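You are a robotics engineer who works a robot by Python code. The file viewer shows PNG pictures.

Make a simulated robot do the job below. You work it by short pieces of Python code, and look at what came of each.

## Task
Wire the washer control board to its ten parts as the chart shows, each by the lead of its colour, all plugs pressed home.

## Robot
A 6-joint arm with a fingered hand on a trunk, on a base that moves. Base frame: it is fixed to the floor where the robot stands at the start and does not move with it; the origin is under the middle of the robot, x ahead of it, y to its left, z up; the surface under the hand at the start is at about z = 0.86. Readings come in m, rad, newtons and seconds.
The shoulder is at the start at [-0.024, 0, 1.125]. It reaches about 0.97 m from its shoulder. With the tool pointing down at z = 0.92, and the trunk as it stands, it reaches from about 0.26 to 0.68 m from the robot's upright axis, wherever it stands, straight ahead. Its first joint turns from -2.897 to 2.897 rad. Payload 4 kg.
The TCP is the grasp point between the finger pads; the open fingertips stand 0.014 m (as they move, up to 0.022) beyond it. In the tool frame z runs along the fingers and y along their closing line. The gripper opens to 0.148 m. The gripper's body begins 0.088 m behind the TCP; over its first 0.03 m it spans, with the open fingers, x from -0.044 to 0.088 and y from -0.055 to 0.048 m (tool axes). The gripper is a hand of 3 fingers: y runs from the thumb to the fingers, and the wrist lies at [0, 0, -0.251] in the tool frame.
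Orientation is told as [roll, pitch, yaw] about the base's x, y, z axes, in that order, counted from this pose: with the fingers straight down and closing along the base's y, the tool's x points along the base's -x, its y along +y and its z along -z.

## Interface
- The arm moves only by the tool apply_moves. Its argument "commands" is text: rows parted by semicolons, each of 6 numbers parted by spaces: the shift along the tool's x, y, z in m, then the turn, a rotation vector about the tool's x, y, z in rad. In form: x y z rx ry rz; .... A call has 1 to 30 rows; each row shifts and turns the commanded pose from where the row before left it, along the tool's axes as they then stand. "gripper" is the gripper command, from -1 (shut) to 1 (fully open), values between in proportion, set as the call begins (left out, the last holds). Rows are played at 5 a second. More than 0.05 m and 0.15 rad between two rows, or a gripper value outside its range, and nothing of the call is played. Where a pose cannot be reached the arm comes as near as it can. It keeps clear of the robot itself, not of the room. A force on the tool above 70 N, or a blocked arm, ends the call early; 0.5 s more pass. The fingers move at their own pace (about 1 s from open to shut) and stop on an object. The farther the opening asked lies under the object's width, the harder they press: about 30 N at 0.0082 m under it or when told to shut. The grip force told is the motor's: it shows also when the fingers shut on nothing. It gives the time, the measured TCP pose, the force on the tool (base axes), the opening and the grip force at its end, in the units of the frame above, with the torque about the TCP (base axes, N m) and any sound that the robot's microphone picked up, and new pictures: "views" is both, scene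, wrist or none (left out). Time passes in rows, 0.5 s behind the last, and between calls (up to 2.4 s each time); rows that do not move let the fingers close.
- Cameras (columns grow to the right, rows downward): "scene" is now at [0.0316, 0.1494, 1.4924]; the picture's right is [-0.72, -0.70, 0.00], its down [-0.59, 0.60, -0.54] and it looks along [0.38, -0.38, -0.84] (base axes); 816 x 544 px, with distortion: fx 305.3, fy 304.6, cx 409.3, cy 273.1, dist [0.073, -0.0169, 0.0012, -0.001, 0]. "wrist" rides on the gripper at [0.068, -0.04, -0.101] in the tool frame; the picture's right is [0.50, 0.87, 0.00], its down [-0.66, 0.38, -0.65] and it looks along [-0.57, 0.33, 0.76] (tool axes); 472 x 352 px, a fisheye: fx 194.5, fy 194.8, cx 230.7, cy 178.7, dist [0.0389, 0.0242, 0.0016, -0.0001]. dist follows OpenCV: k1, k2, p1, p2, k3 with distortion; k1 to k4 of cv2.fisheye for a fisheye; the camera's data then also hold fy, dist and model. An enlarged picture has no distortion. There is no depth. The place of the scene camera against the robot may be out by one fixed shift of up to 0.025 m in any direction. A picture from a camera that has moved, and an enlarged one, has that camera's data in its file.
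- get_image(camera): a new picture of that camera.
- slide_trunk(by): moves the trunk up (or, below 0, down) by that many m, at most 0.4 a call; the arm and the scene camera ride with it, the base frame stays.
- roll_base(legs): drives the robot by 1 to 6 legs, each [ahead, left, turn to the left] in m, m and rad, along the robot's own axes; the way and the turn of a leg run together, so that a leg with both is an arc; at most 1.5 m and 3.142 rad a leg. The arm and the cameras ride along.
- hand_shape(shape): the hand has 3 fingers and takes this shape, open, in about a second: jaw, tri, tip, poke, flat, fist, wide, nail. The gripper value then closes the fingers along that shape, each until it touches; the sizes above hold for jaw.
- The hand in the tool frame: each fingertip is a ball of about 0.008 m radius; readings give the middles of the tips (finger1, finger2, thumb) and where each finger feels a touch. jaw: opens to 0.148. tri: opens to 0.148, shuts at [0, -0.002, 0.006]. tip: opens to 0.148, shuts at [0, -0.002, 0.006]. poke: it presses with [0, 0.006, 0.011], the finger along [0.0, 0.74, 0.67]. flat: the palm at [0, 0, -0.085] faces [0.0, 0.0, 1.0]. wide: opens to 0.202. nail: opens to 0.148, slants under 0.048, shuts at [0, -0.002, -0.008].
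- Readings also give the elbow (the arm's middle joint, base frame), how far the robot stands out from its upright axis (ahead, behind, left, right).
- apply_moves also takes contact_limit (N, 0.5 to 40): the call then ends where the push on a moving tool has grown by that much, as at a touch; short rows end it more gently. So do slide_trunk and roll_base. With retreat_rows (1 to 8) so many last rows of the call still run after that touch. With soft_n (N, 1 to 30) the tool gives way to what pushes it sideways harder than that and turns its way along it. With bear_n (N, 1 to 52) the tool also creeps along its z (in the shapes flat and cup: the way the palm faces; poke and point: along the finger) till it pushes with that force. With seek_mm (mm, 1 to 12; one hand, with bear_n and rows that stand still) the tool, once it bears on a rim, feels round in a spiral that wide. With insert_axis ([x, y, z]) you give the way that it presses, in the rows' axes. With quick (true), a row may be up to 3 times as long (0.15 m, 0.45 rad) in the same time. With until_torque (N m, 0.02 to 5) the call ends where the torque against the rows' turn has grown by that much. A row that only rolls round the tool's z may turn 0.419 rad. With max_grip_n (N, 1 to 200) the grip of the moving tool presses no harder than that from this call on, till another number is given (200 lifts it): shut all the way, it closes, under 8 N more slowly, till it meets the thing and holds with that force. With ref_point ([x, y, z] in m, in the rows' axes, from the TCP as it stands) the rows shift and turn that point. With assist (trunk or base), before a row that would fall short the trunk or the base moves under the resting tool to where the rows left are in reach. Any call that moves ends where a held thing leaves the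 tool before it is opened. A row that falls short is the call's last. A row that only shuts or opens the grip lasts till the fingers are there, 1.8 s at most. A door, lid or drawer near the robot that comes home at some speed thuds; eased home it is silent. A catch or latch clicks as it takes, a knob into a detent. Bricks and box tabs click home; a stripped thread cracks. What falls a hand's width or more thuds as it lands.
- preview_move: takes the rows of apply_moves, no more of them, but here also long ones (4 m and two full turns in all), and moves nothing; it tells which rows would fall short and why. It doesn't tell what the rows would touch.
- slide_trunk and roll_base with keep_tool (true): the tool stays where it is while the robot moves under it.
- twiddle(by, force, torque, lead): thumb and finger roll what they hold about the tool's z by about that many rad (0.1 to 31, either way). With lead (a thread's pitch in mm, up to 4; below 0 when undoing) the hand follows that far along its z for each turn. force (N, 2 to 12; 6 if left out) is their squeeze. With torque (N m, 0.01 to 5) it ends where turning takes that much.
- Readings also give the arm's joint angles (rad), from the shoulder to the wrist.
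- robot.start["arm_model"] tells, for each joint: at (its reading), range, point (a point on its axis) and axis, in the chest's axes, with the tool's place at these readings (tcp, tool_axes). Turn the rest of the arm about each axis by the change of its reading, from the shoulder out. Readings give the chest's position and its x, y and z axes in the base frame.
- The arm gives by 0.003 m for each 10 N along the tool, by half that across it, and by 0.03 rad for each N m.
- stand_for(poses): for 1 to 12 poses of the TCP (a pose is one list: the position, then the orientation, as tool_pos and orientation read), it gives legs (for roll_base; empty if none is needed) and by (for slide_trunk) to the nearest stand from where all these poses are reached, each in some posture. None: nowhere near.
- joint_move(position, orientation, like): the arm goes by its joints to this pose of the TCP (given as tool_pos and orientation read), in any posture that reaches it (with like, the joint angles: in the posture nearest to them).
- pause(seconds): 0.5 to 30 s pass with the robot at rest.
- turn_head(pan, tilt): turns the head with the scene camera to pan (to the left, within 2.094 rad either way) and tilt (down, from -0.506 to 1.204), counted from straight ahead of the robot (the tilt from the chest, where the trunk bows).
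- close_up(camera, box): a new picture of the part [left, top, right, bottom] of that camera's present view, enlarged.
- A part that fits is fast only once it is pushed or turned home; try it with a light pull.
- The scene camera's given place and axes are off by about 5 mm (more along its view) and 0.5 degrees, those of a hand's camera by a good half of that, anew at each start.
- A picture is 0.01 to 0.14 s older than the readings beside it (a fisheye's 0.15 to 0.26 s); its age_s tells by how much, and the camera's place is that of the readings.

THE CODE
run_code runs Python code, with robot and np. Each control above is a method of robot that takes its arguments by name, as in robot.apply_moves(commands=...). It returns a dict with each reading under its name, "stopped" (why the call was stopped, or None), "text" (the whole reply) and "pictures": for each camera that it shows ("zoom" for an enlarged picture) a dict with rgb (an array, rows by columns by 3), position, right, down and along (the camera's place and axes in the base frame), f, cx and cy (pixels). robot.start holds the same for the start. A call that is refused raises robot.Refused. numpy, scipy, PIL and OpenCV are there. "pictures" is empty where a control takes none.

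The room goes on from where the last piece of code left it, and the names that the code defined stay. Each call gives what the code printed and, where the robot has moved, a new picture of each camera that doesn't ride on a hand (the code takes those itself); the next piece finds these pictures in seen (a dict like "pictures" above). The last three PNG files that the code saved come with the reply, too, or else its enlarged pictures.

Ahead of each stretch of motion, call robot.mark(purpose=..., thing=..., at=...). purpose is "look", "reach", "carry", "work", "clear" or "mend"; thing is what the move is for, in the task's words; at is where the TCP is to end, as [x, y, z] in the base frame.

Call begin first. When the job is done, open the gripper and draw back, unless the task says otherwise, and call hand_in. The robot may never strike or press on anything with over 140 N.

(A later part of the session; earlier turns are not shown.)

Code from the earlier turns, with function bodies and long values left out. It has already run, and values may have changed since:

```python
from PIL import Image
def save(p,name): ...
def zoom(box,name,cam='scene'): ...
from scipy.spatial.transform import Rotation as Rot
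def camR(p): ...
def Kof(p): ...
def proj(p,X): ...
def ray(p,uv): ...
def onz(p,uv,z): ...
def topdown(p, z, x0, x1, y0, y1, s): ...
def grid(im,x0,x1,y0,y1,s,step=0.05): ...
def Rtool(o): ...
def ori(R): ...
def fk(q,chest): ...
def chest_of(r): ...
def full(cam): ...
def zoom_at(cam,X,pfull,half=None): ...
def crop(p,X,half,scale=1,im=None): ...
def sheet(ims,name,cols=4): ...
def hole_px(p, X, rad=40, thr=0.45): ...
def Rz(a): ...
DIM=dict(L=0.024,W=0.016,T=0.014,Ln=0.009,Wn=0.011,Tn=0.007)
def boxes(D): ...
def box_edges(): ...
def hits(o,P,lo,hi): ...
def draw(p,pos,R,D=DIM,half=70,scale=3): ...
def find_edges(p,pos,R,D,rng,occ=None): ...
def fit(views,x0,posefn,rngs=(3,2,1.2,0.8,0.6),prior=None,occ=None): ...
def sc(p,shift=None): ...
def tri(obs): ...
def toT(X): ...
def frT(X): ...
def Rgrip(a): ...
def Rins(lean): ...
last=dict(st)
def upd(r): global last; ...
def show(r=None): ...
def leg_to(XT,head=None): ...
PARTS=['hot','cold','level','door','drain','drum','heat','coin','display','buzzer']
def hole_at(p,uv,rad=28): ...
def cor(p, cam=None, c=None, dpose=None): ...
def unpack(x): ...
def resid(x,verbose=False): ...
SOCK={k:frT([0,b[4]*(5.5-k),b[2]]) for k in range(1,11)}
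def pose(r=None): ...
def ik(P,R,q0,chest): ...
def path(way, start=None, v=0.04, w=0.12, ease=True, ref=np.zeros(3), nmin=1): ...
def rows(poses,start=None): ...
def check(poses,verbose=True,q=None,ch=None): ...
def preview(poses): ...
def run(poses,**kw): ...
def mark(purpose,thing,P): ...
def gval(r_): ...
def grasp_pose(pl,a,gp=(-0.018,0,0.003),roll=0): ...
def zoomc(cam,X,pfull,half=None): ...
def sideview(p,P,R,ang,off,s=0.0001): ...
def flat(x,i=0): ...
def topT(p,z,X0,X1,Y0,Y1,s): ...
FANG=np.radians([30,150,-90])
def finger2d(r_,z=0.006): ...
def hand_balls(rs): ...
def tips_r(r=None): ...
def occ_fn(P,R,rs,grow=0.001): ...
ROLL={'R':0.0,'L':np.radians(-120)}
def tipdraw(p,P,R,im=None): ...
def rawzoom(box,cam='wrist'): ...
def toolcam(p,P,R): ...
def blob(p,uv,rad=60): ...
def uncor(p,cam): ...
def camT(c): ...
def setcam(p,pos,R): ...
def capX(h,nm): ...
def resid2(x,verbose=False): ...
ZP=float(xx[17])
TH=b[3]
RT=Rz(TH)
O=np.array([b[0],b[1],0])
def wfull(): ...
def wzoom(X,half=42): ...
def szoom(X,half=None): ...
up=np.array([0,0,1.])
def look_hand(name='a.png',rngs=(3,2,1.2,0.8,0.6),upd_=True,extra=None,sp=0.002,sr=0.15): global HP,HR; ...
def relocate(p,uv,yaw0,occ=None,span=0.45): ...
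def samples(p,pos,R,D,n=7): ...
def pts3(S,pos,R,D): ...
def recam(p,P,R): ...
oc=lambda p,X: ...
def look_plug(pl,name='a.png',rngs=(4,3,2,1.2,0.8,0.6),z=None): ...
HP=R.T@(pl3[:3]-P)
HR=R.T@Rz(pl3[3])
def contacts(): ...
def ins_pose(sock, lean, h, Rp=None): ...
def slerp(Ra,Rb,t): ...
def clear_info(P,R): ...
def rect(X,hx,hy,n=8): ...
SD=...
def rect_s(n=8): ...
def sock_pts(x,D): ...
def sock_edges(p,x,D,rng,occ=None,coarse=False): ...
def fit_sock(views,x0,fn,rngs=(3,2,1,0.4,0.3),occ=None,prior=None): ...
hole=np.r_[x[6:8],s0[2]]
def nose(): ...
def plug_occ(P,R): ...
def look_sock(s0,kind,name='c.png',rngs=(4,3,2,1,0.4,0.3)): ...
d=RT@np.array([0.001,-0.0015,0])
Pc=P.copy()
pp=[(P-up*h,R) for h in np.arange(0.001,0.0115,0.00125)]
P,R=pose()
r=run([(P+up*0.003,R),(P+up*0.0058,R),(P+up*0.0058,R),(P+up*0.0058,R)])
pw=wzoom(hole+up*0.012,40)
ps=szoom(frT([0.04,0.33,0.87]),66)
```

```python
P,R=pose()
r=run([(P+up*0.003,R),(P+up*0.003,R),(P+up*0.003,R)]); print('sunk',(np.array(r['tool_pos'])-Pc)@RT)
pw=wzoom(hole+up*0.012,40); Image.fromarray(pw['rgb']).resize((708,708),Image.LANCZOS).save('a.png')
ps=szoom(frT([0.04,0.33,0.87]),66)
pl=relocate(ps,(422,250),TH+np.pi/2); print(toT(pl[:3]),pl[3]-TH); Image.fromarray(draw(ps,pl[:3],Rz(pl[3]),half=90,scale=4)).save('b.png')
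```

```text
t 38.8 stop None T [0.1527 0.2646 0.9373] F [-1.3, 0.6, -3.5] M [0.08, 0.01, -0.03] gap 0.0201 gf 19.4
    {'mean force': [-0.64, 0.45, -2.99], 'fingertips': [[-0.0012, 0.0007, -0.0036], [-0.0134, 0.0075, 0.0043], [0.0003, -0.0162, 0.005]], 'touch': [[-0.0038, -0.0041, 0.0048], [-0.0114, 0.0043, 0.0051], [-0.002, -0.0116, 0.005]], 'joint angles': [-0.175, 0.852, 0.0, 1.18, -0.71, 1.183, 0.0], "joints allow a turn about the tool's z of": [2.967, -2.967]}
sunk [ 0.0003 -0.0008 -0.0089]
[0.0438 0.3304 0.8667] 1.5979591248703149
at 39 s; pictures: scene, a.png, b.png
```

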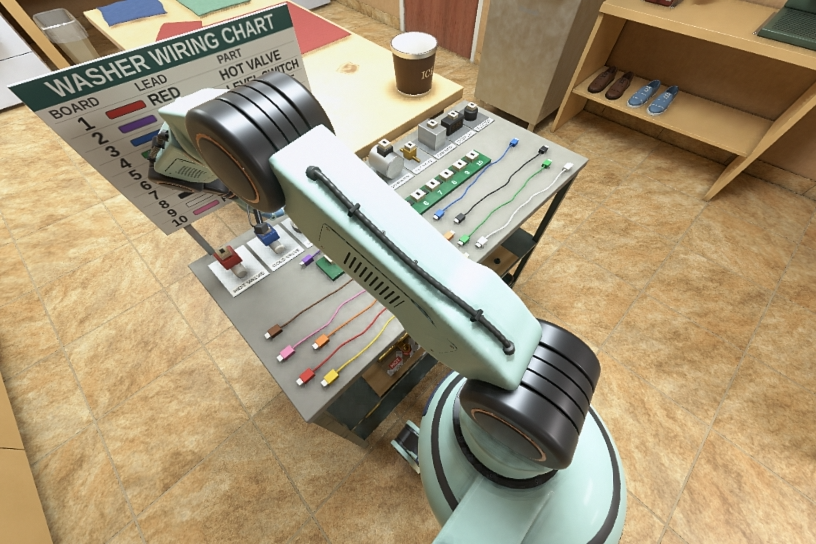

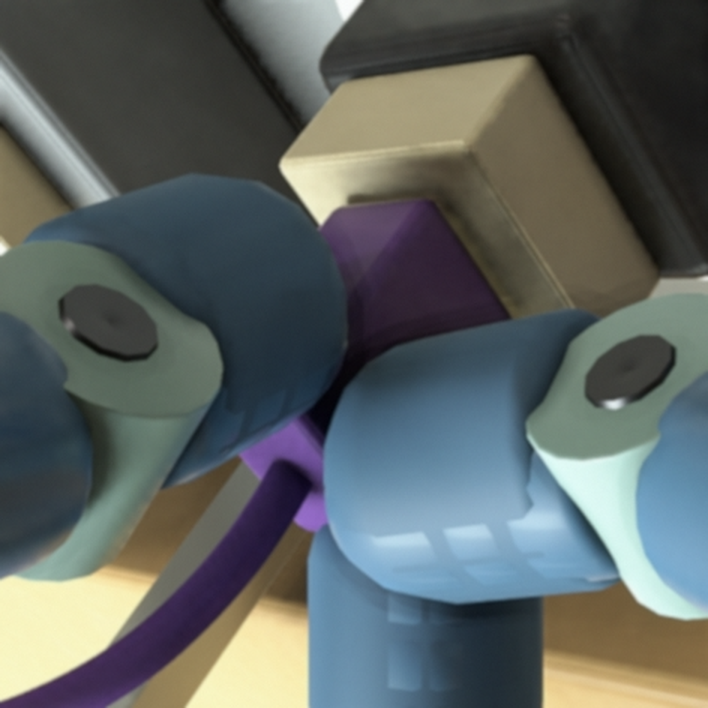

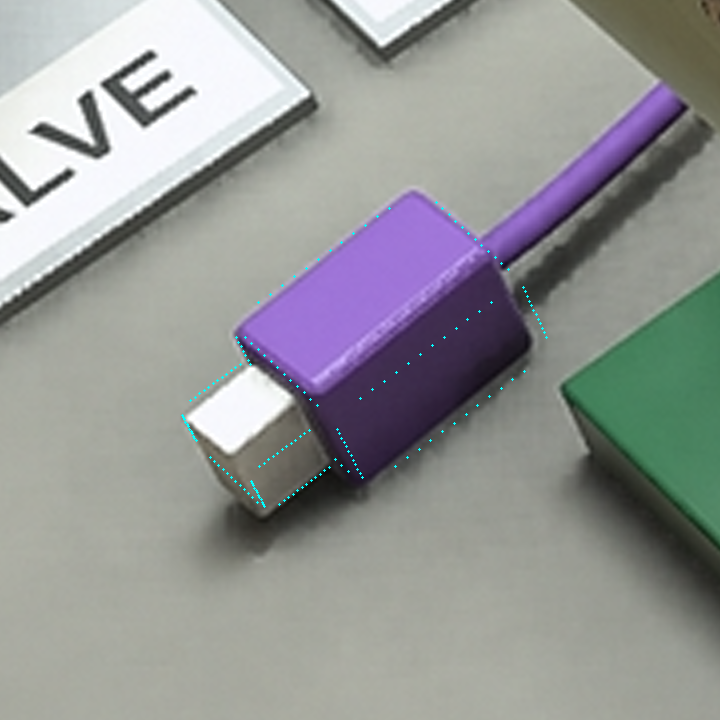

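```python
P,R=pose()
_,RL=grasp_pose(pl,np.radians(40),roll=ROLL['L'])
way=[(P-up*0.0015,R),(P-R[:,2]*0.035,R),(frT([0.06,0.345,1.0]),slerp(R,RL,0.47))]
pp=[way[0]]+path(way[1:],start=way[0],v=0.03); check(pp)
mark('clear','purple lead',way[-1][0])
r=run(pp,gripper=gval(0.024))
Wf=wfull(); Image.fromarray(Wf['rgb']).resize((944,704),Image.LANCZOS).save('a.png')
ps=szoom(frT([0.06,0.28,0.89]),100); Image.fromarray(ps['rgb']).resize((1224,816),Image.LANCZOS).save('b.png')
```

```text
n 10 ikerr 0.0000 max dq [0.03 0.07 0.   0.1  0.12 0.06 0.08] end q [-0.09  0.45  0.    1.59 -0.02  0.95 -0.43] min|q6| 0.95
t 41.4 stop None T [0.0589 0.344  1.0019] F [-0.1, 0.8, 0.1] M [-0.02, 0.0, -0.02] gap 0.0316 gf 0.0
    {'fingertips': [[0.0211, 0.0117, 0.0062], [-0.02, 0.012, 0.0069], [0.0003, -0.0234, 0.006]], 'joint angles': [-0.087, 0.447, 0.0, 1.597, -0.03, 0.951, -0.426], "joints allow a turn about the tool's z of": [3.316, -2.443]}
at 41 s; pictures: scene, a.png, b.png
```

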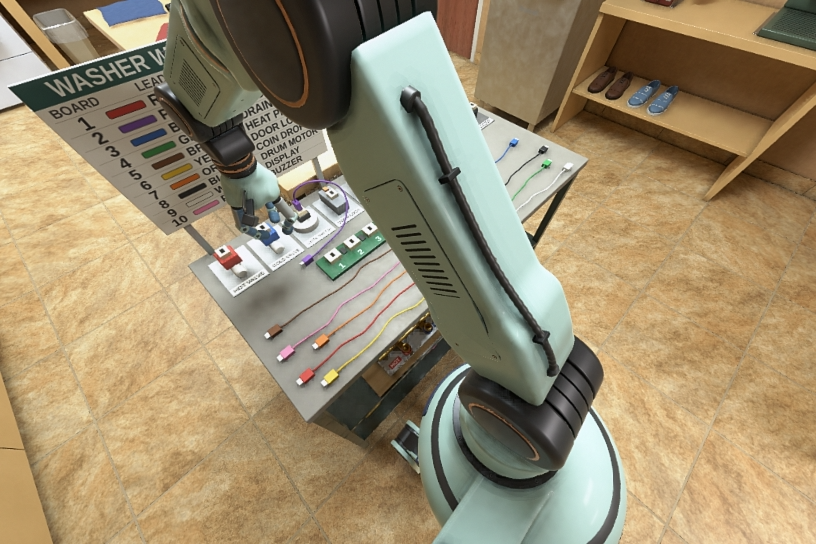

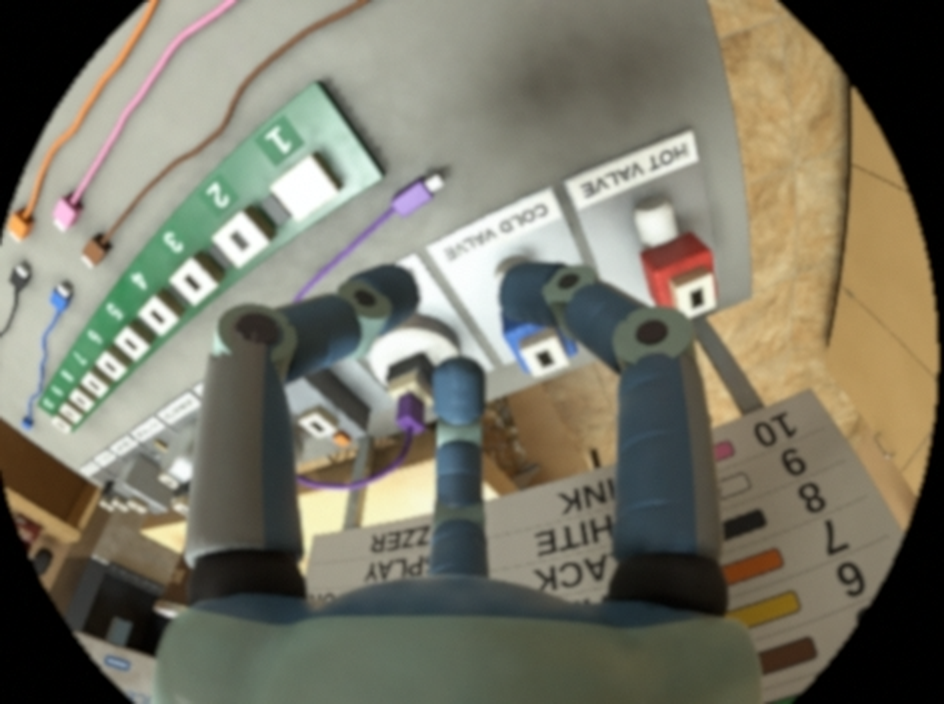

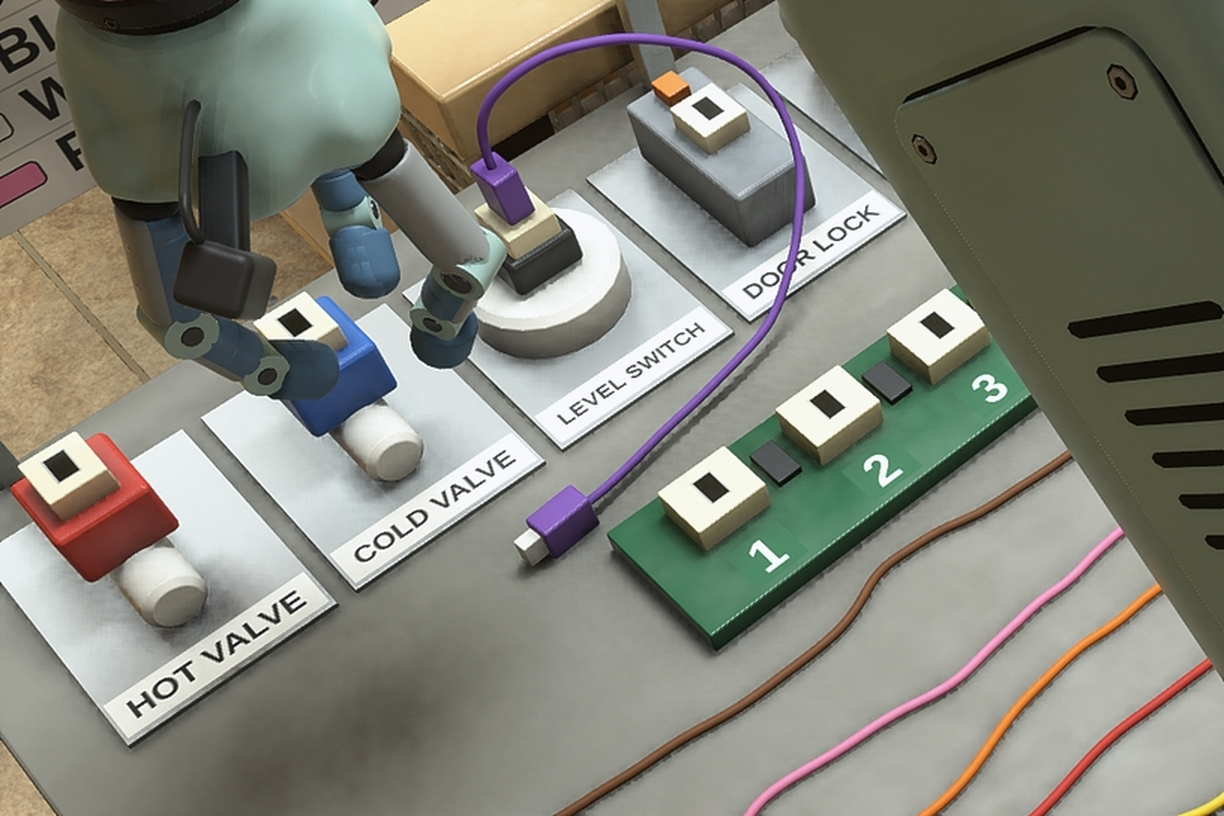

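```python
DIMF=dict(DIM); DIMS=dict(DIM,W=0.013,T=0.018,Wn=0.0068,Tn=0.0118); ZT=ZP-0.0065
def setdim(side):
    global ZP
    DIM.update(DIMS if side else DIMF); ZP=ZT+DIM['T']/2
setdim(True)
pl=look_plug(np.r_[pl[:2]-RT[:2,0]*0.003,ZP,pl[3]],'a.png'); print(toT(pl[:3]),pl[3]-TH)
ps=szoom(pl[:3]); P,R=pose(); xs,e=fit([ps],pl[[0,1,3]],flat); print('scene',toT(np.r_[xs[:2],ZP]),xs[2]-TH,e)
# obstacles as boxes in table axes
OBS={'board':((-0.047,-0.31,0.85),(0.022,0.31,0.8725)),'plates':((0.079,-0.5,0.85),(0.206,0.5,0.8625)),'chart':((0.222,0.09,0.965),(0.24,0.515,1.3)),'poleL':((0.228,0.468,0.85),(0.24,0.482,1.0)),'poleR':((0.228,0.12,0.85),(0.24,0.135,1.0))}
for k in range(1,11):
    y=0.06*(5.5-k); OBS['s%d'%k]=((-0.014,y-0.017,0.85),(0.014,y+0.017,SOCK[k][2]))
    if k<10: OBS['c%d'%k]=((-0.01,y-0.036,0.85),(0.01,y-0.024,0.877))
PB={'hot':(0.021,0.021),'cold':(0.021,0.021),'level':(0.017,0.017),'door':(0.04,0.02),'drain':(0.04,0.03),'drum':(0.042,0.04),'heat':(0.017,0.017),'coin':(0.037,0.025),'display':(0.018,0.036),'buzzer':(0.024,0.024)}
SOCK['buzzer']=frT([0.1525,-0.45,0.907])
for nm in PARTS:
    c=toT(SOCK[nm]); OBS[nm+'_s']=((c[0]-0.014,c[1]-0.012,0.85),(c[0]+0.014,c[1]+0.012,c[2])); hx,hy=PB[nm]; OBS[nm]=((c[0]-hx,c[1]-hy,0.85),(c[0]+hx,c[1]+hy,c[2]-0.012))
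for nm in ('hot','cold'): c=toT(SOCK[nm]); OBS[nm+'_pipe']=((0.11,c[1]-0.013,0.85),(0.2,c[1]+0.013,0.888))
OBS['disc']=((0.118,0.215,0.85),(0.188,0.286,0.888))
def seat_obs(k):
    c=toT(SOCK[k]); OBS['plug_%s'%k]=((c[0]-0.009,c[1]-0.0065,0.85),(c[0]+0.009,c[1]+0.0065,c[2]+0.024))
seat_obs('level')
BODY=[[0.026*np.cos(t),0.026*np.sin(t),z,0.022] for t in FANG for z in (-0.108,-0.125)]+[[0,0,z,0.04] for z in (-0.14,-0.17,-0.2)]+[[0,0,-0.251,0.056],[0.073,-0.042,-0.105,0.017]]
def all_balls(rs): return np.r_[hand_balls(rs),BODY]
def clearance(P,R,rs,extra=None,skip=(),table=True,top=4,balls=None):
    B=all_balls(rs) if balls is None else balls; C=(P+B[:,:3]@R.T-O)@RT; out=[]
    for nm,(lo,hi) in {**OBS,**(extra or {})}.items():
        if nm in skip: continue
        q=np.maximum(np.array(lo)-C,C-np.array(hi)); d=np.linalg.norm(np.maximum(q,0),axis=1)+np.minimum(q.max(1),0)-B[:,3]; out.append((round(float(d.min())*1000,1),nm,int(d.argmin())))
    if table: d=C[:,2]-B[:,3]-ZT; out.append((round(float(d.min())*1000,1),'table',int(d.argmin())))
    return sorted(out)[:top]
def grasp_pose(pl,a,gp=(-0.017,0,0.002),roll=0,bank=0,yawo=0):
    Rp=Rz(pl[3]); R=Rz(pl[3]+yawo)@Rot.from_euler('x',bank).as_matrix()@Rgrip(a)
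    G=np.array([0,(DIM['W']/2+0.0065)/0.866/2,0.005]); P=pl[:3]+Rp@np.array(gp)-R@G
    return P,R@Rz(roll)
for ad in (40,45,50,55):
    for bk in (0,8,15):
        Pg,Rg=grasp_pose(pl,np.radians(ad),gp=(-0.016,0,0.003),roll=ROLL['L'],bank=np.radians(bk)); print(ad,bk,clearance(Pg,Rg,[0.0195]*3))
```

```text
plug moved by [-0.0018  0.0017  0.    ] 0.059 fit 0.072 free dz -0.0004 0.072
[0.039  0.3321 0.8692] 1.6568981334978923
scene [0.0417 0.3314 0.8692] 1.6548551277187085 0.08487128956042511
40 0 [(-10.2, 's1', 66), (-9.5, 'board', 75), (1.0, 'table', 51), (6.3, 'plates', 44)]
40 8 [(-7.4, 'board', 76), (-7.2, 's1', 67), (-1.3, 'table', 51), (2.2, 'plates', 44)]
40 15 [(-5.3, 'board', 76), (-4.1, 's1', 67), (-3.3, 'table', 51), (-0.7, 'plates', 44)]
45 0 [(-12.2, 's1', 66), (-10.0, 'board', 75), (0.9, 'table', 51), (4.8, 'plates', 44)]
45 8 [(-8.1, 's1', 67), (-7.5, 'board', 76), (-1.4, 'table', 51), (1.0, 'plates', 44)]
45 15 [(-6.4, 's1', 67), (-5.6, 'board', 76), (-3.4, 'table', 51), (-1.5, 'plates', 44)]
50 0 [(-13.2, 's1', 65), (-10.4, 'board', 75), (0.8, 'table', 51), (3.4, 'plates', 44)]
50 8 [(-10.4, 's1', 66), (-7.6, 'board', 75), (-1.5, 'table', 51), (-0.1, 'plates', 44)]
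50 15 [(-8.6, 's1', 67), (-5.8, 'board', 76), (-3.9, 'table', 44), (-2.2, 'plates', 42)]
55 0 [(-16.3, 's1', 65), (-10.8, 'board', 74), (0.8, 'table', 51), (2.1, 'plates', 44)]
55 8 [(-13.1, 's1', 66), (-8.1, 'board', 75), (-1.8, 'table', 44), (-1.0, 'plates', 44)]
55 15 [(-9.1, 's1', 67), (-5.9, 'board', 76), (-5.5, 'table', 44), (-3.8, 'plates', 41)]
at 41 s; pictures: a.png
```

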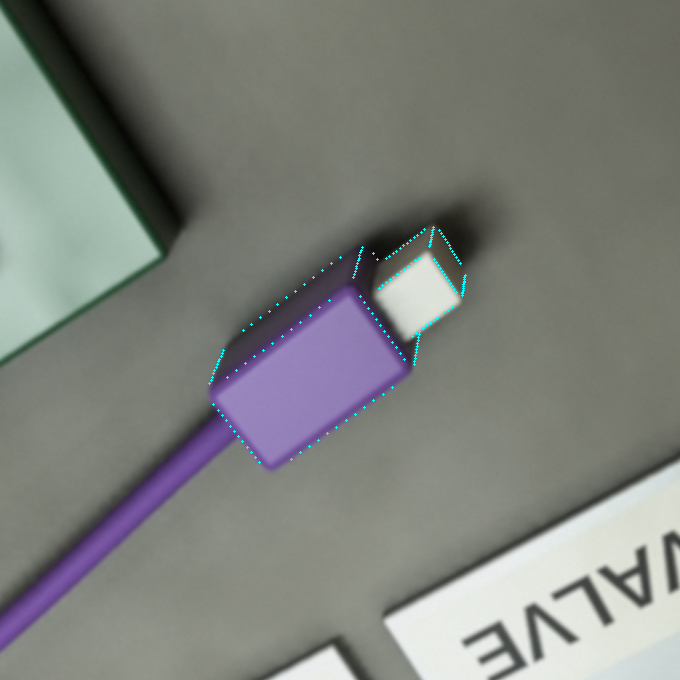

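```python
pl[:2]=(pl[:2]*2+xs[:2])/3
n=Rz(pl[3])[:,0]; _,Rn=grasp_pose(pl,np.radians(47),roll=ROLL['L'])
TT=np.array([0,-0.024,0.006])
def tip_pose(X,R): return X-R@TT,R
A=pl[:3]-n*0.038+up*0.0125; nn_=RT@np.array([-0.05,1,0]); Bp=A+nn_*0.062
for X in (A+up*0.02,A,A+nn_*0.02,Bp): print(toT(X),clearance(*tip_pose(X,Rn),[0.024]*3))
P,R=pose()
pp=path([tip_pose(A+up*0.035,Rn),tip_pose(A,Rn)],v=0.025); check(pp)
for P_,R_ in pp: print(clearance(P_,R_,[0.024]*3,top=2))
```

```text
[0.0432 0.294  0.9017] [(16.9, 'disc', 44), (16.9, 'level_s', 35), (17.0, 's1', 70), (19.4, 'level', 35)]
[0.0432 0.294  0.8817] [(5.2, 'disc', 39), (6.7, 's1', 66), (7.6, 'board', 70), (10.4, 'plates', 51)]
[0.0422 0.314  0.8817] [(5.8, 's1', 66), (6.0, 'disc', 39), (7.1, 'board', 70), (10.4, 'plates', 51)]
[0.0401 0.356  0.8817] [(1.9, 'cold_pipe', 41), (10.4, 'plates', 51), (12.7, 'table', 51), (15.9, 'cold', 35)]
n 11 ikerr 0.0000 max dq [0.07 0.07 0.   0.04 0.14 0.07 0.16] end q [ 0.32  0.86  0.    1.43  0.83  1.26 -1.41] min|q6| 0.95
[(81.5, 'cold_s', 51), (86.2, 'cold', 51)]
[(79.9, 'cold_s', 51), (83.7, 'cold', 51)]
[(76.6, 'cold_s', 51), (79.0, 'cold', 51)]
[(68.1, 'plug_level', 44), (72.5, 'cold_s', 51)]
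[(57.2, 'plug_level', 44), (66.5, 'cold', 51)]
[(45.8, 'plug_level', 39), (55.3, 'level_s', 44)]
[(32.2, 'plug_level', 35), (44.0, 'level_s', 44)]
[(22.6, 'plug_level', 35), (31.5, 'level_s', 35)]
[(19.3, 'level_s', 35), (21.2, 'plug_level', 35)]
[(9.8, 's1', 70), (10.4, 'disc', 44)]
[(5.2, 'disc', 39), (6.7, 's1', 66)]
at 41 s; pictures: none, as the robot has not moved
```

```python
Bp=A+n*0.06
mark('mend','purple lead, free plug',tip_pose(Bp,Rn)[0])
pp=path([tip_pose(A+up*0.035,Rn),tip_pose(A+up*0.012,Rn)],v=0.025)
r=run(pp)
P,R=pose(); pl=look_plug(pl,'a.png'); n=Rz(pl[3])[:,0]; print(toT(pl[:3]),pl[3]-TH, 'thumb in plug frame',Rz(pl[3]).T@(P+R@TT-pl[:3]))
ps=szoom(frT([0.06,0.28,0.89]),100); Image.fromarray(ps['rgb']).resize((1224,816),Image.LANCZOS).save('b.png')
```

```text
t 43.8 stop None T [0.0645 0.3025 0.9047] F [0.2, 0.2, 0.1] M [0.01, -0.01, -0.02] gap 0.0319 gf 0.0
    {'fingertips': [[0.0211, 0.0117, 0.0062], [-0.0202, 0.0118, 0.0056], [0.0003, -0.0234, 0.006]], 'joint angles': [0.316, 0.852, 0.0, 1.422, 0.833, 1.276, -1.396], "joints allow a turn about the tool's z of": [4.363, -1.571]}
plug moved by [-0.0004  0.0007  0.    ] -0.007 fit 0.031 free dz 0.0011 0.043
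[0.0395 0.3325 0.8692] 1.6502214376888351 thumb in plug frame [-0.0357 -0.0017  0.0227]
at 44 s; pictures: scene, a.png, b.png
```

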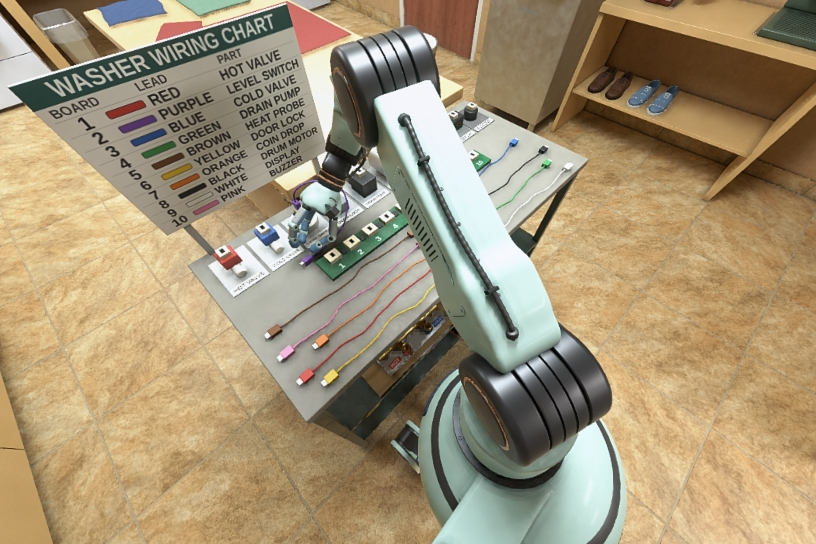

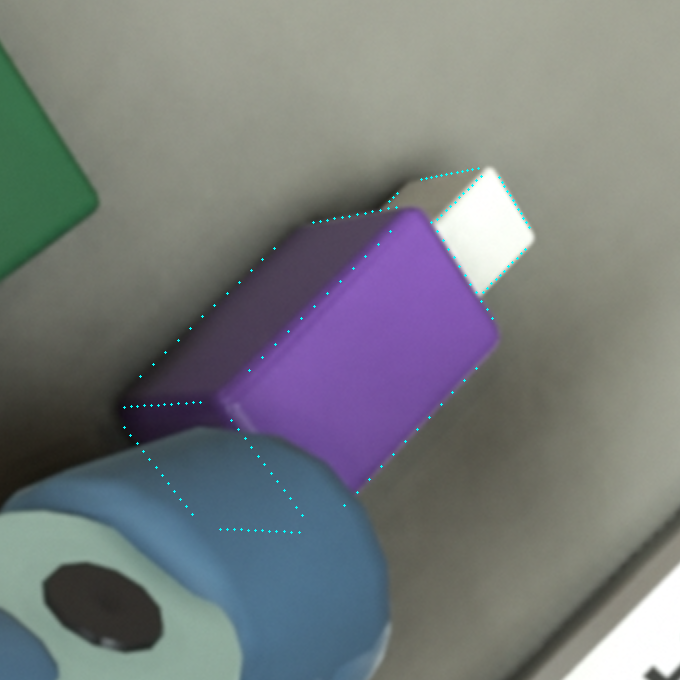

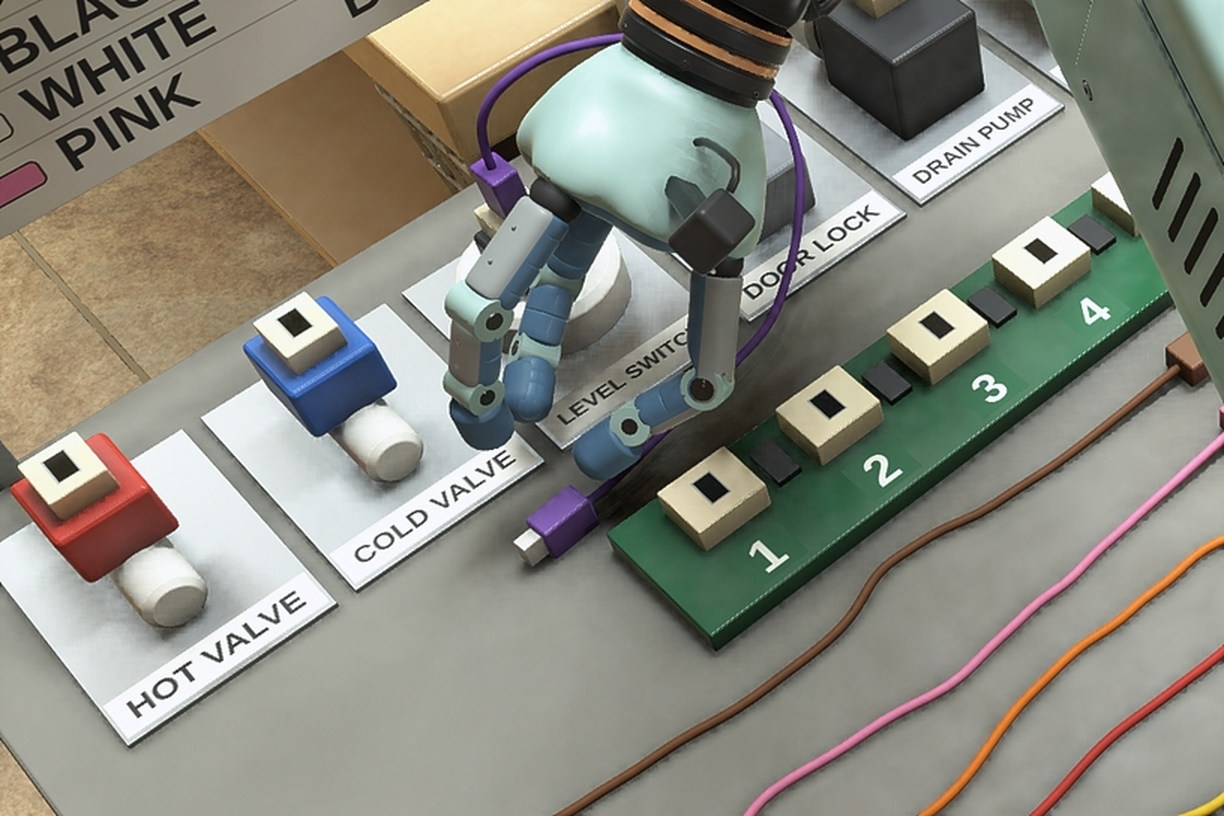

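```python
A=pl[:3]-n*0.037+up*0.012; Bp=A+n*0.059
a=np.radians(55); ple=pl.copy(); ple[:3]+=n*0.053
Pg,Rg=grasp_pose(ple,a,gp=(-0.017,0,0.001),roll=ROLL['L']); Ph=Pg-n*0.024+up*0.024
P,R=pose()
pp=[tip_pose(A+up*0.004,Rn),tip_pose(A,Rn)]+path([tip_pose(Bp,Rn)],start=tip_pose(A,Rn),v=0.012)+[tip_pose(Bp-n*0.003+up*0.012,Rn)]
pp+=path([(Ph,Rg)],start=pp[-1],v=0.015)
print(min(clearance(P_,R_,[0.024]*3,top=1)[0] for P_,R_ in pp))
r=run(pp)
ps=szoom(frT([0.06,0.33,0.89]),100); Image.fromarray(ps['rgb']).resize((1224,816),Image.LANCZOS).save('b.png')
pl=look_plug(ple,'a.png',rngs=(5,4,3,2,1.2,0.8,0.6)); print(toT(pl[:3]),pl[3]-TH)
```

```text
(4.2, 'cold_pipe', 41)
t 47.0 stop None T [0.0389 0.3428 0.9054] F [0.2, 0.4, -0.4] M [0.04, -0.02, -0.02] gap 0.0319 gf 0.0
    {'fingertips': [[0.0211, 0.0117, 0.0062], [-0.0202, 0.0118, 0.0056], [0.0003, -0.0234, 0.006]], 'joint angles': [0.29, 0.836, 0.0, 1.555, 0.962, 1.29, -1.503], "joints allow a turn about the tool's z of": [4.363, -1.396]}
plug moved by [ 0.0026 -0.002   0.    ] -0.125 fit 0.047 free dz 0.0007 0.032
[0.0379 0.3833 0.8692] 1.5252393449737043
at 47 s; pictures: scene, b.png, a.png
```

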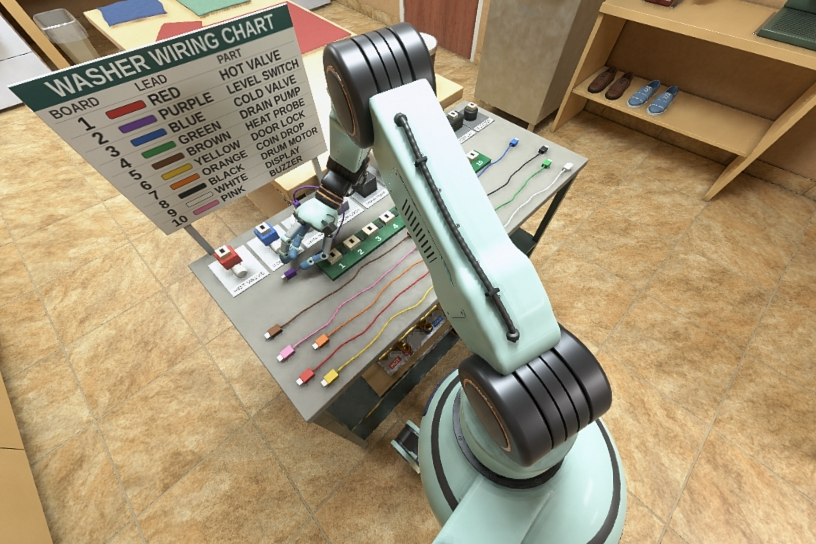

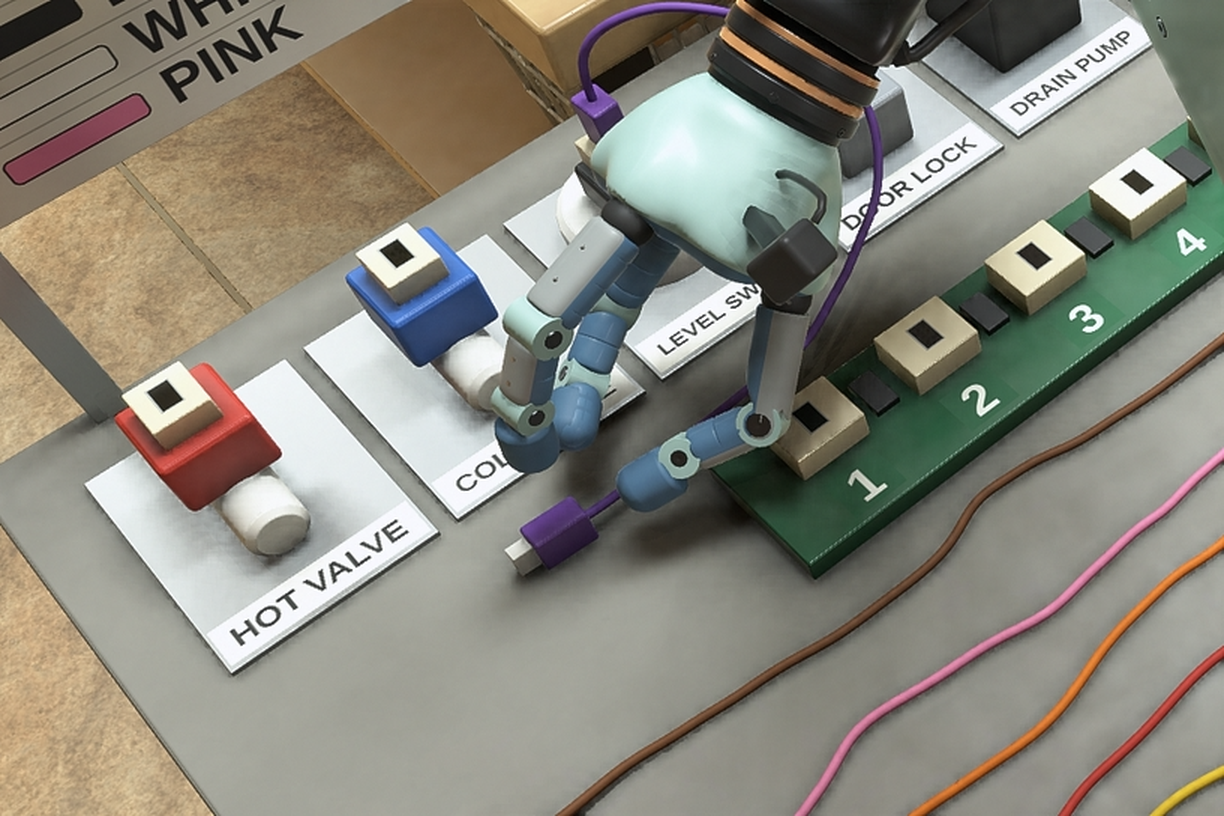

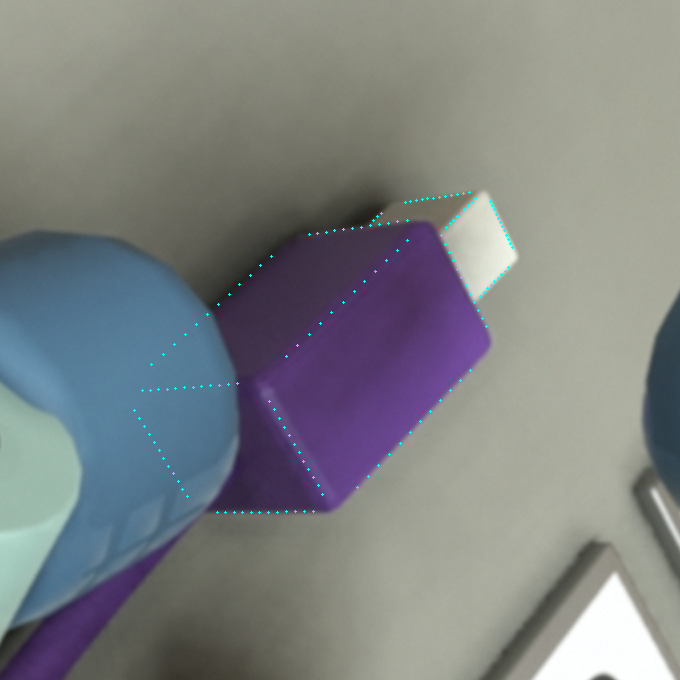

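```python
def descend_pick(pl,a,roll,r_open,gp,lim=4,bank=0):
    Pg,Rg=grasp_pose(pl,a,gp=gp,roll=roll,bank=bank); n=Rz(pl[3])[:,0]
    print('clear',clearance(Pg,Rg,[r_open]*3,top=3))
    pp=path([(Pg-n*0.006+up*0.013,Rg),(Pg+up*0.005,Rg)],v=0.007,ease=False)+[(Pg+up*d,Rg) for d in (0.003,0.0015,0.0,-0.0015,-0.003,-0.0045)]
    r=run(pp,contact_limit=lim,gripper=gval(r_open)); P,R=pose(); print('off target',(P-Pg)@RT,'tips z',[round((P+R@t)[2]-ZT,4) for t in np.array(r['fingertips'])])
    return Pg,Rg
def in_plug(pl,z=None):
    P,R=pose(); Rp=Rz(pl[3])
    for t in np.array(last['fingertips']): print('   tip',Rp.T@(P+R@t-pl[:3]))
def look_plug(pl,name='a.png',rngs=(4,3,2,1.2,0.8,0.6),wfree=0.55):
    P,R=pose(); occ=occ_fn(P,R,tips_r(),0.002); n=Rz(pl[3])[:,0]; z0=ZP
    pw=wzoom(pl[:3]-n*0.008)
    x,e=fit([pw],pl[[0,1,3]],lambda x,i:(np.r_[x[:2],z0],Rz(x[2]),DIM),rngs=rngs,occ=occ); x=np.r_[x[:2],z0,x[2]]
    xf,ef=fit([pw],x,lambda x,i:(x[:3],Rz(x[3]),DIM),rngs=(0.8,0.6),occ=occ)
    dz=xf[2]-z0
    if abs(dz)<0.0045: x=x+(xf-x)*wfree
    if name: Image.fromarray(draw(pw,x[:3],Rz(x[3]),half=170,scale=1.6)).save(name)
    print('plug moved by',(x[:3]-pl[:3])@RT,round(x[3]-pl[3],3),'fit',round(e,3),'free dz',round(dz,4),round(ef,3),'| T',toT(x[:3]),'yaw %.3f'%(x[3]-TH)); return x
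pl=look_plug(pl,None,rngs=(1,0.6))
mark('reach','purple lead, free plug',Pg)
Pg,Rg=descend_pick(pl,a,ROLL['L'],0.0205,(-0.016,0,0.001))
pl2=look_plug(pl,rngs=(3,2,1.2,0.8,0.6)); in_plug(pl2)
```

```text
plug moved by [-0.0002 -0.0003  0.0003] -0.002 fit 0.048 free dz 0.0006 0.035 | T [0.0377 0.383  0.8695] yaw 1.523
clear [(-1.3, 'table', 51), (4.2, 'plates', 44), (4.8, 'board', 61)]
t 49.7 stop stopped in row 10: the force on the tool changed by as much as was asked; the commanded pose now lies on the row's line, as far along as the tool got T [0.035  0.3683 0.8806] F [-0.3, -0.6, 1.5] M [0.0, -0.01, 0.01] gap 0.0239 gf 0.0
    {'fingertips': [[0.0172, 0.0099, 0.0059], [-0.0184, 0.0096, 0.006], [0.0002, -0.0204, 0.0061]], 'touch': [None, None, [-0.0046, -0.0222, 0.0147]], 'joint angles': [0.26, 0.834, 0.0, 1.676, 1.11, 1.164, -1.555], "joints allow a turn about the tool's z of": [4.538, -1.396], 'stopped in row 10': "the force on the tool changed by as much as was asked; the commanded pose now lies on the row's line, as far along as the tool got"}
off target [-0.0019  0.001   0.0011] tips z [np.float64(0.0333), np.float64(0.0077), np.float64(0.0088)]
plug moved by [-0.0002  0.0001  0.0001] 0.009 fit 0.045 free dz 0.0007 0.039 | T [0.0374 0.3831 0.8696] yaw 1.532
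   tip [0.0013 0.0017 0.0239]
   tip [-0.0164 -0.0156 -0.0017]
   tip [-0.0155  0.0197 -0.0006]
at 50 s; pictures: scene, a.png
```

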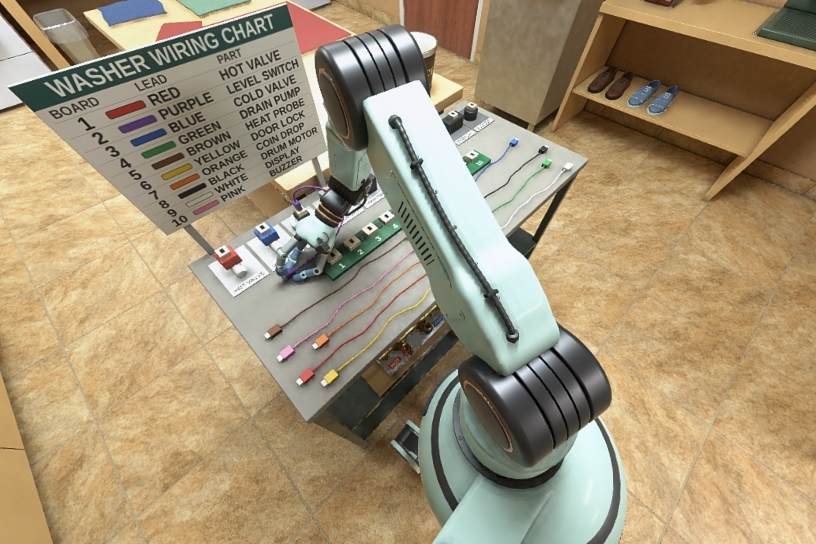

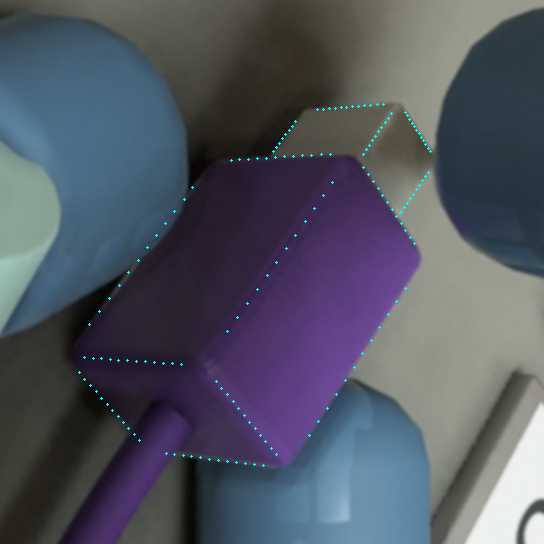

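```python
def pinch(pl2,r_cmd,dz=0.0,name='a.png'):
    global HP,HR
    P,R=pose(); Rp=Rz(pl2[3]); t=np.array(last['fingertips']); z=(P+t@R.T)[:,2]; side=np.argsort(z)[:2]
    off=(Rp.T@(P+R@t[side].mean(0)-pl2[:3]))[1]; d=-Rp[:,1]*off*0.8+up*dz
    r=run([(P+d,R),(P+d,R),(P+d,R)],gripper=gval(r_cmd)); P,R=pose()
    HP=R.T@(pl2[:3]-P); HR=R.T@Rp
    look_hand(name,rngs=(3,2,1.5,1.2,0.8,0.6),sr=0.3); contacts()
pinch(pl2,0.0128,0.0003)
```

```text
t 50.7 stop None T [0.037  0.369  0.8797] F [-0.7, 0.7, 2.2] M [0.04, 0.0, 0.0] gap 0.0141 gf 13.0
    {'mean force': [-0.18, 0.03, 0.62], 'fingertips': [[0.0075, 0.0043, 0.0037], [-0.011, 0.0083, 0.0053], [0.0003, -0.012, 0.0058]], 'touch': [[0.0032, 0.0044, 0.0088], [-0.0088, 0.0035, 0.0048], [-0.0015, -0.0081, 0.0047]], 'joint angles': [0.26, 0.838, 0.0, 1.67, 1.11, 1.166, -1.553], "joints allow a turn about the tool's z of": [4.538, -1.396]}
in hand shift [ 0.0015 -0.0011  0.0005 -0.0298  0.1325  0.044 ] fit 0.03
   tip [-0.0091  0.0002  0.0159] touch [-0.0063 -0.002   0.0102]
   tip [-0.0146 -0.0118  0.0022] touch [-0.0151 -0.0065  0.0022]
   tip [-0.0133  0.0114  0.0025] touch [-0.0143  0.0071  0.0032]
at 51 s; pictures: scene, a.png
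```

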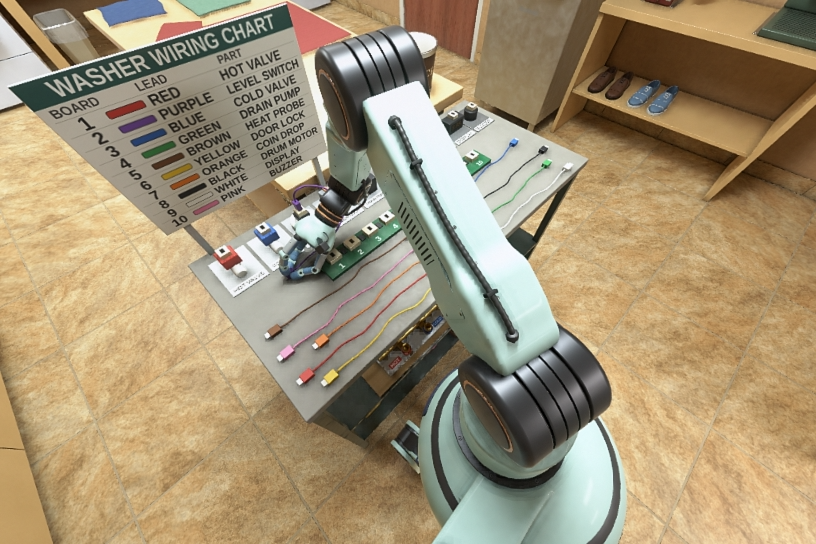

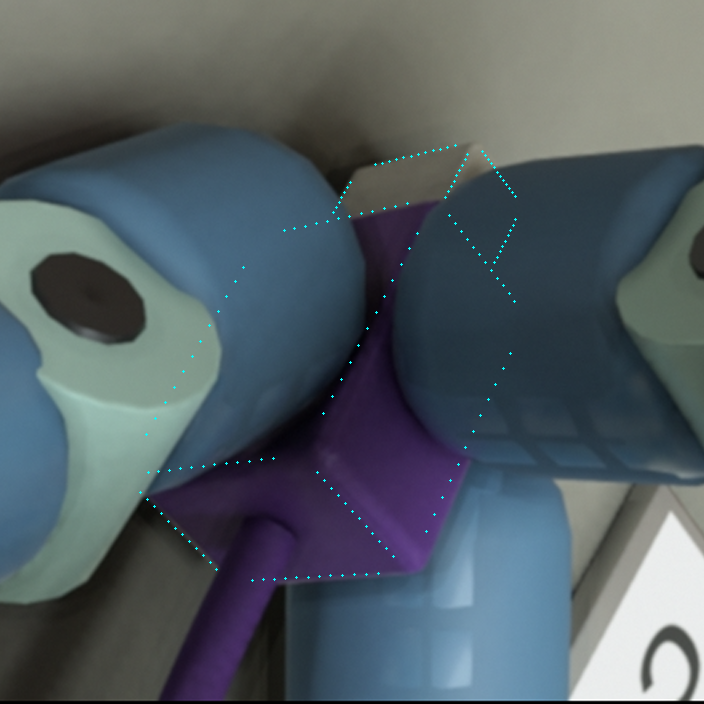

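```python
def Rins(lean):
    x=np.array([0,0,-1.]); z={1:RT[:,1],-1:-RT[:,1],'near':-RT[:,0],'far':RT[:,0]}[lean]; return np.stack([x,np.cross(z,x),z],1)
P,R=pose(); Pi,Ri=ins_pose(SOCK[2],'near',0.016); clear_info(Pi,Ri)
print(clearance(*ins_pose(SOCK[2],'near',-0.009),tips_r()))
way=[(P+up*0.03,R),(frT([0.0,0.31,0.965]),slerp(R,Ri,0.5)),(Pi+up*0.02,Ri),(Pi,Ri)]
pp=path(way,v=0.03); Q,_=check(pp); print(Q[:,4:].round(2).T); preview(pp)
print(min(clearance(P_,R_,tips_r(),top=1)[0] for P_,R_ in pp[2:]))
```

```text
wrist [-0.1245  0.2031  1.1512] cam [-0.0963  0.1393  0.998 ] maxX fingers 0.010 low 0.910 tilt 27.2
[(-1.7, 's2', 25), (12.5, 'board', 25), (17.4, 'c2', 77), (18.8, 'c1', 51)]
n 21 ikerr 0.0249 max dq [0.02 0.05 0.   0.05 0.16 0.09 0.27] end q [ 0.22  0.3   0.    2.21  0.79  0.13 -3.  ] min|q6| 0.13
[[ 1.11  1.1   1.09  1.03  0.97  0.9   0.85  0.79  0.74  0.69  0.64  0.61  0.57  0.54  0.53  0.53  0.56  0.64  0.8   0.81  0.79  0.79]
 [ 1.17  1.17  1.18  1.16  1.13  1.1   1.06  1.02  0.98  0.93  0.87  0.81  0.74  0.68  0.6   0.53  0.44  0.36  0.27  0.2   0.15  0.13]
 [-1.55 -1.54 -1.52 -1.54 -1.58 -1.62 -1.66 -1.71 -1.77 -1.83 -1.89 -1.96 -2.03 -2.11 -2.21 -2.33 -2.47 -2.65 -2.92 -3.   -3.   -3.  ]]
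preview: would fall short: row 19, 20 (row 19: joint 6 at its end (1 is at the shoulder); short by 0.004 m and 0.07 rad; another posture of the arm reaches the last pose; with assist the robot looks for a place from which the rows are in reach)
fingertips at the last pose, as now bent (base frame): [[0.614, -0.081, 0.922], [0.63, -0.073, 0.927], [0.624, -0.095, 0.926]]
(23.2, 's2', 25)
at 51 s; pictures: scene
```

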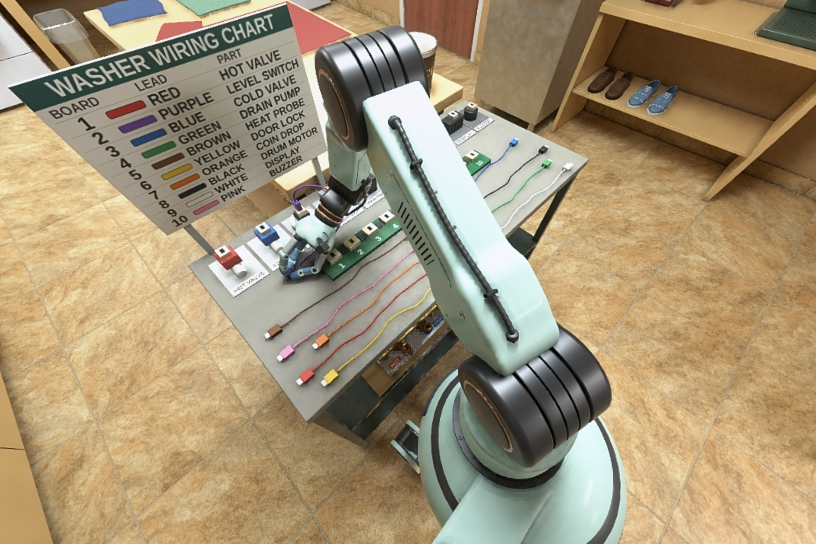

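```python
def edge_score(p,pos,Rp,occ):
    S_,q,nn,w=find_edges(p,pos,Rp,DIM,0.5,occ); px=p['f']/np.linalg.norm(pos-p['position'])*1e-3
    d=abs(((proj(p,pts3(S_,pos,Rp,DIM))-q)*nn).sum(1))/px; return float((w*px*(d<0.2)).sum())
def look_hand_multi(name='a.png',pitches=(0,0.2,0.4,-0.15),extra=None):
    global HP,HR
    P,R=pose(); occ=occ_fn(P,R,tips_r(),0.0022); pw=wzoom(P+R@(HP-HR[:,0]*0.008),38); V=[pw]+(extra or [])
    T_=[np.array(t) for t in (last.get('touch') or []) if t is not None]
    loc=[HR.T@(t-HP) for t in T_]; sd=[(t,np.sign(l[1])) for t,l in zip(T_,loc) if abs(l[1])>DIM['W']/2-0.0028 and l[2]<DIM['T']/2+0.0005]
    piv=np.mean([HR.T@(t-HP) for t,s_ in sd],0) if len(sd)==2 else np.array([-0.018,0,0.003]); piv[1]=0
    def g(x): 
        Rh=HR@Rot.from_rotvec(x[3:]).as_matrix(); return HP+HR@piv+HR@x[:3]-Rh@piv,Rh
    def f(x,i=0): ph,Rh=g(x); return P+R@ph,R@Rh,DIM
    def prior(x):
        ph,Rh=g(x); o=[((Rh.T@(t-ph))[1]-s_*DIM['W']/2)/0.0006*0.3 for t,s_ in sd]
        return np.r_[x[:3]/0.0025*0.3,x[3]/0.15*0.3,x[4]/0.6*0.3,x[5]/0.15*0.3,o]
    best=None
    for pt in pitches:
        x,e=fit(V,np.r_[0,0,0,0,pt,0.],f,rngs=(2.5,1.8,1.2,0.8,0.6),occ=occ,prior=prior); sc_=sum(edge_score(p,*f(x)[:2],occ) for p in V)
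        if best is None or sc_>best[0]: best=(sc_,x,e)
    sc_,x,e=best; pos,Rp,_=f(x); print('in hand shift',x,'fit %.3f score %.0f'%(e,sc_))
    if name: sheet([draw(pw,pos,Rp,half=210,scale=1.5)]+[draw(p,pos,Rp,half=79,scale=4) for p in V[1:]],name)
    HP,HR=g(x); print('   lean %.1f deg'%np.degrees(np.arccos(HR[2,0]))); contacts()
P,R=pose(); mark('carry','purple lead to board socket 2',Pi-up*0.025)
r=run([(P+up*d,R) for d in (0.003,0.01,0.022,0.034,0.04)])
look_hand_multi(extra=[szoom(nose())])
```

```text
t 52.4 stop None T [0.0383 0.3665 0.9187] F [-0.1, -0.5, 0.4] M [0.0, -0.01, 0.02] gap 0.0141 gf 11.7
    {'fingertips': [[0.0075, 0.0043, 0.0037], [-0.0132, 0.0076, 0.0055], [0.0004, -0.0134, 0.0053]], 'touch': [[0.0034, 0.0005, 0.0067], [-0.0092, 0.0032, 0.0046], [-0.0027, -0.0081, 0.0048]], 'joint angles': [0.265, 0.757, 0.0, 1.691, 1.086, 1.196, -1.497], "joints allow a turn about the tool's z of": [4.363, -1.396]}
in hand shift [ 0.0008 -0.0003 -0.0011  0.01   -0.0066 -0.0117] fit 0.092 score 55
   lean 27.6 deg
   tip [-0.0098  0.0007  0.0169] touch [-0.0096  0.0021  0.0107]
   tip [-0.0162 -0.0118  0.0013] touch [-0.0162 -0.0061  0.003 ]
   tip [-0.0149  0.0131  0.0032] touch [-0.0156  0.0069  0.0032]
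at 52 s; pictures: scene, a.png
```

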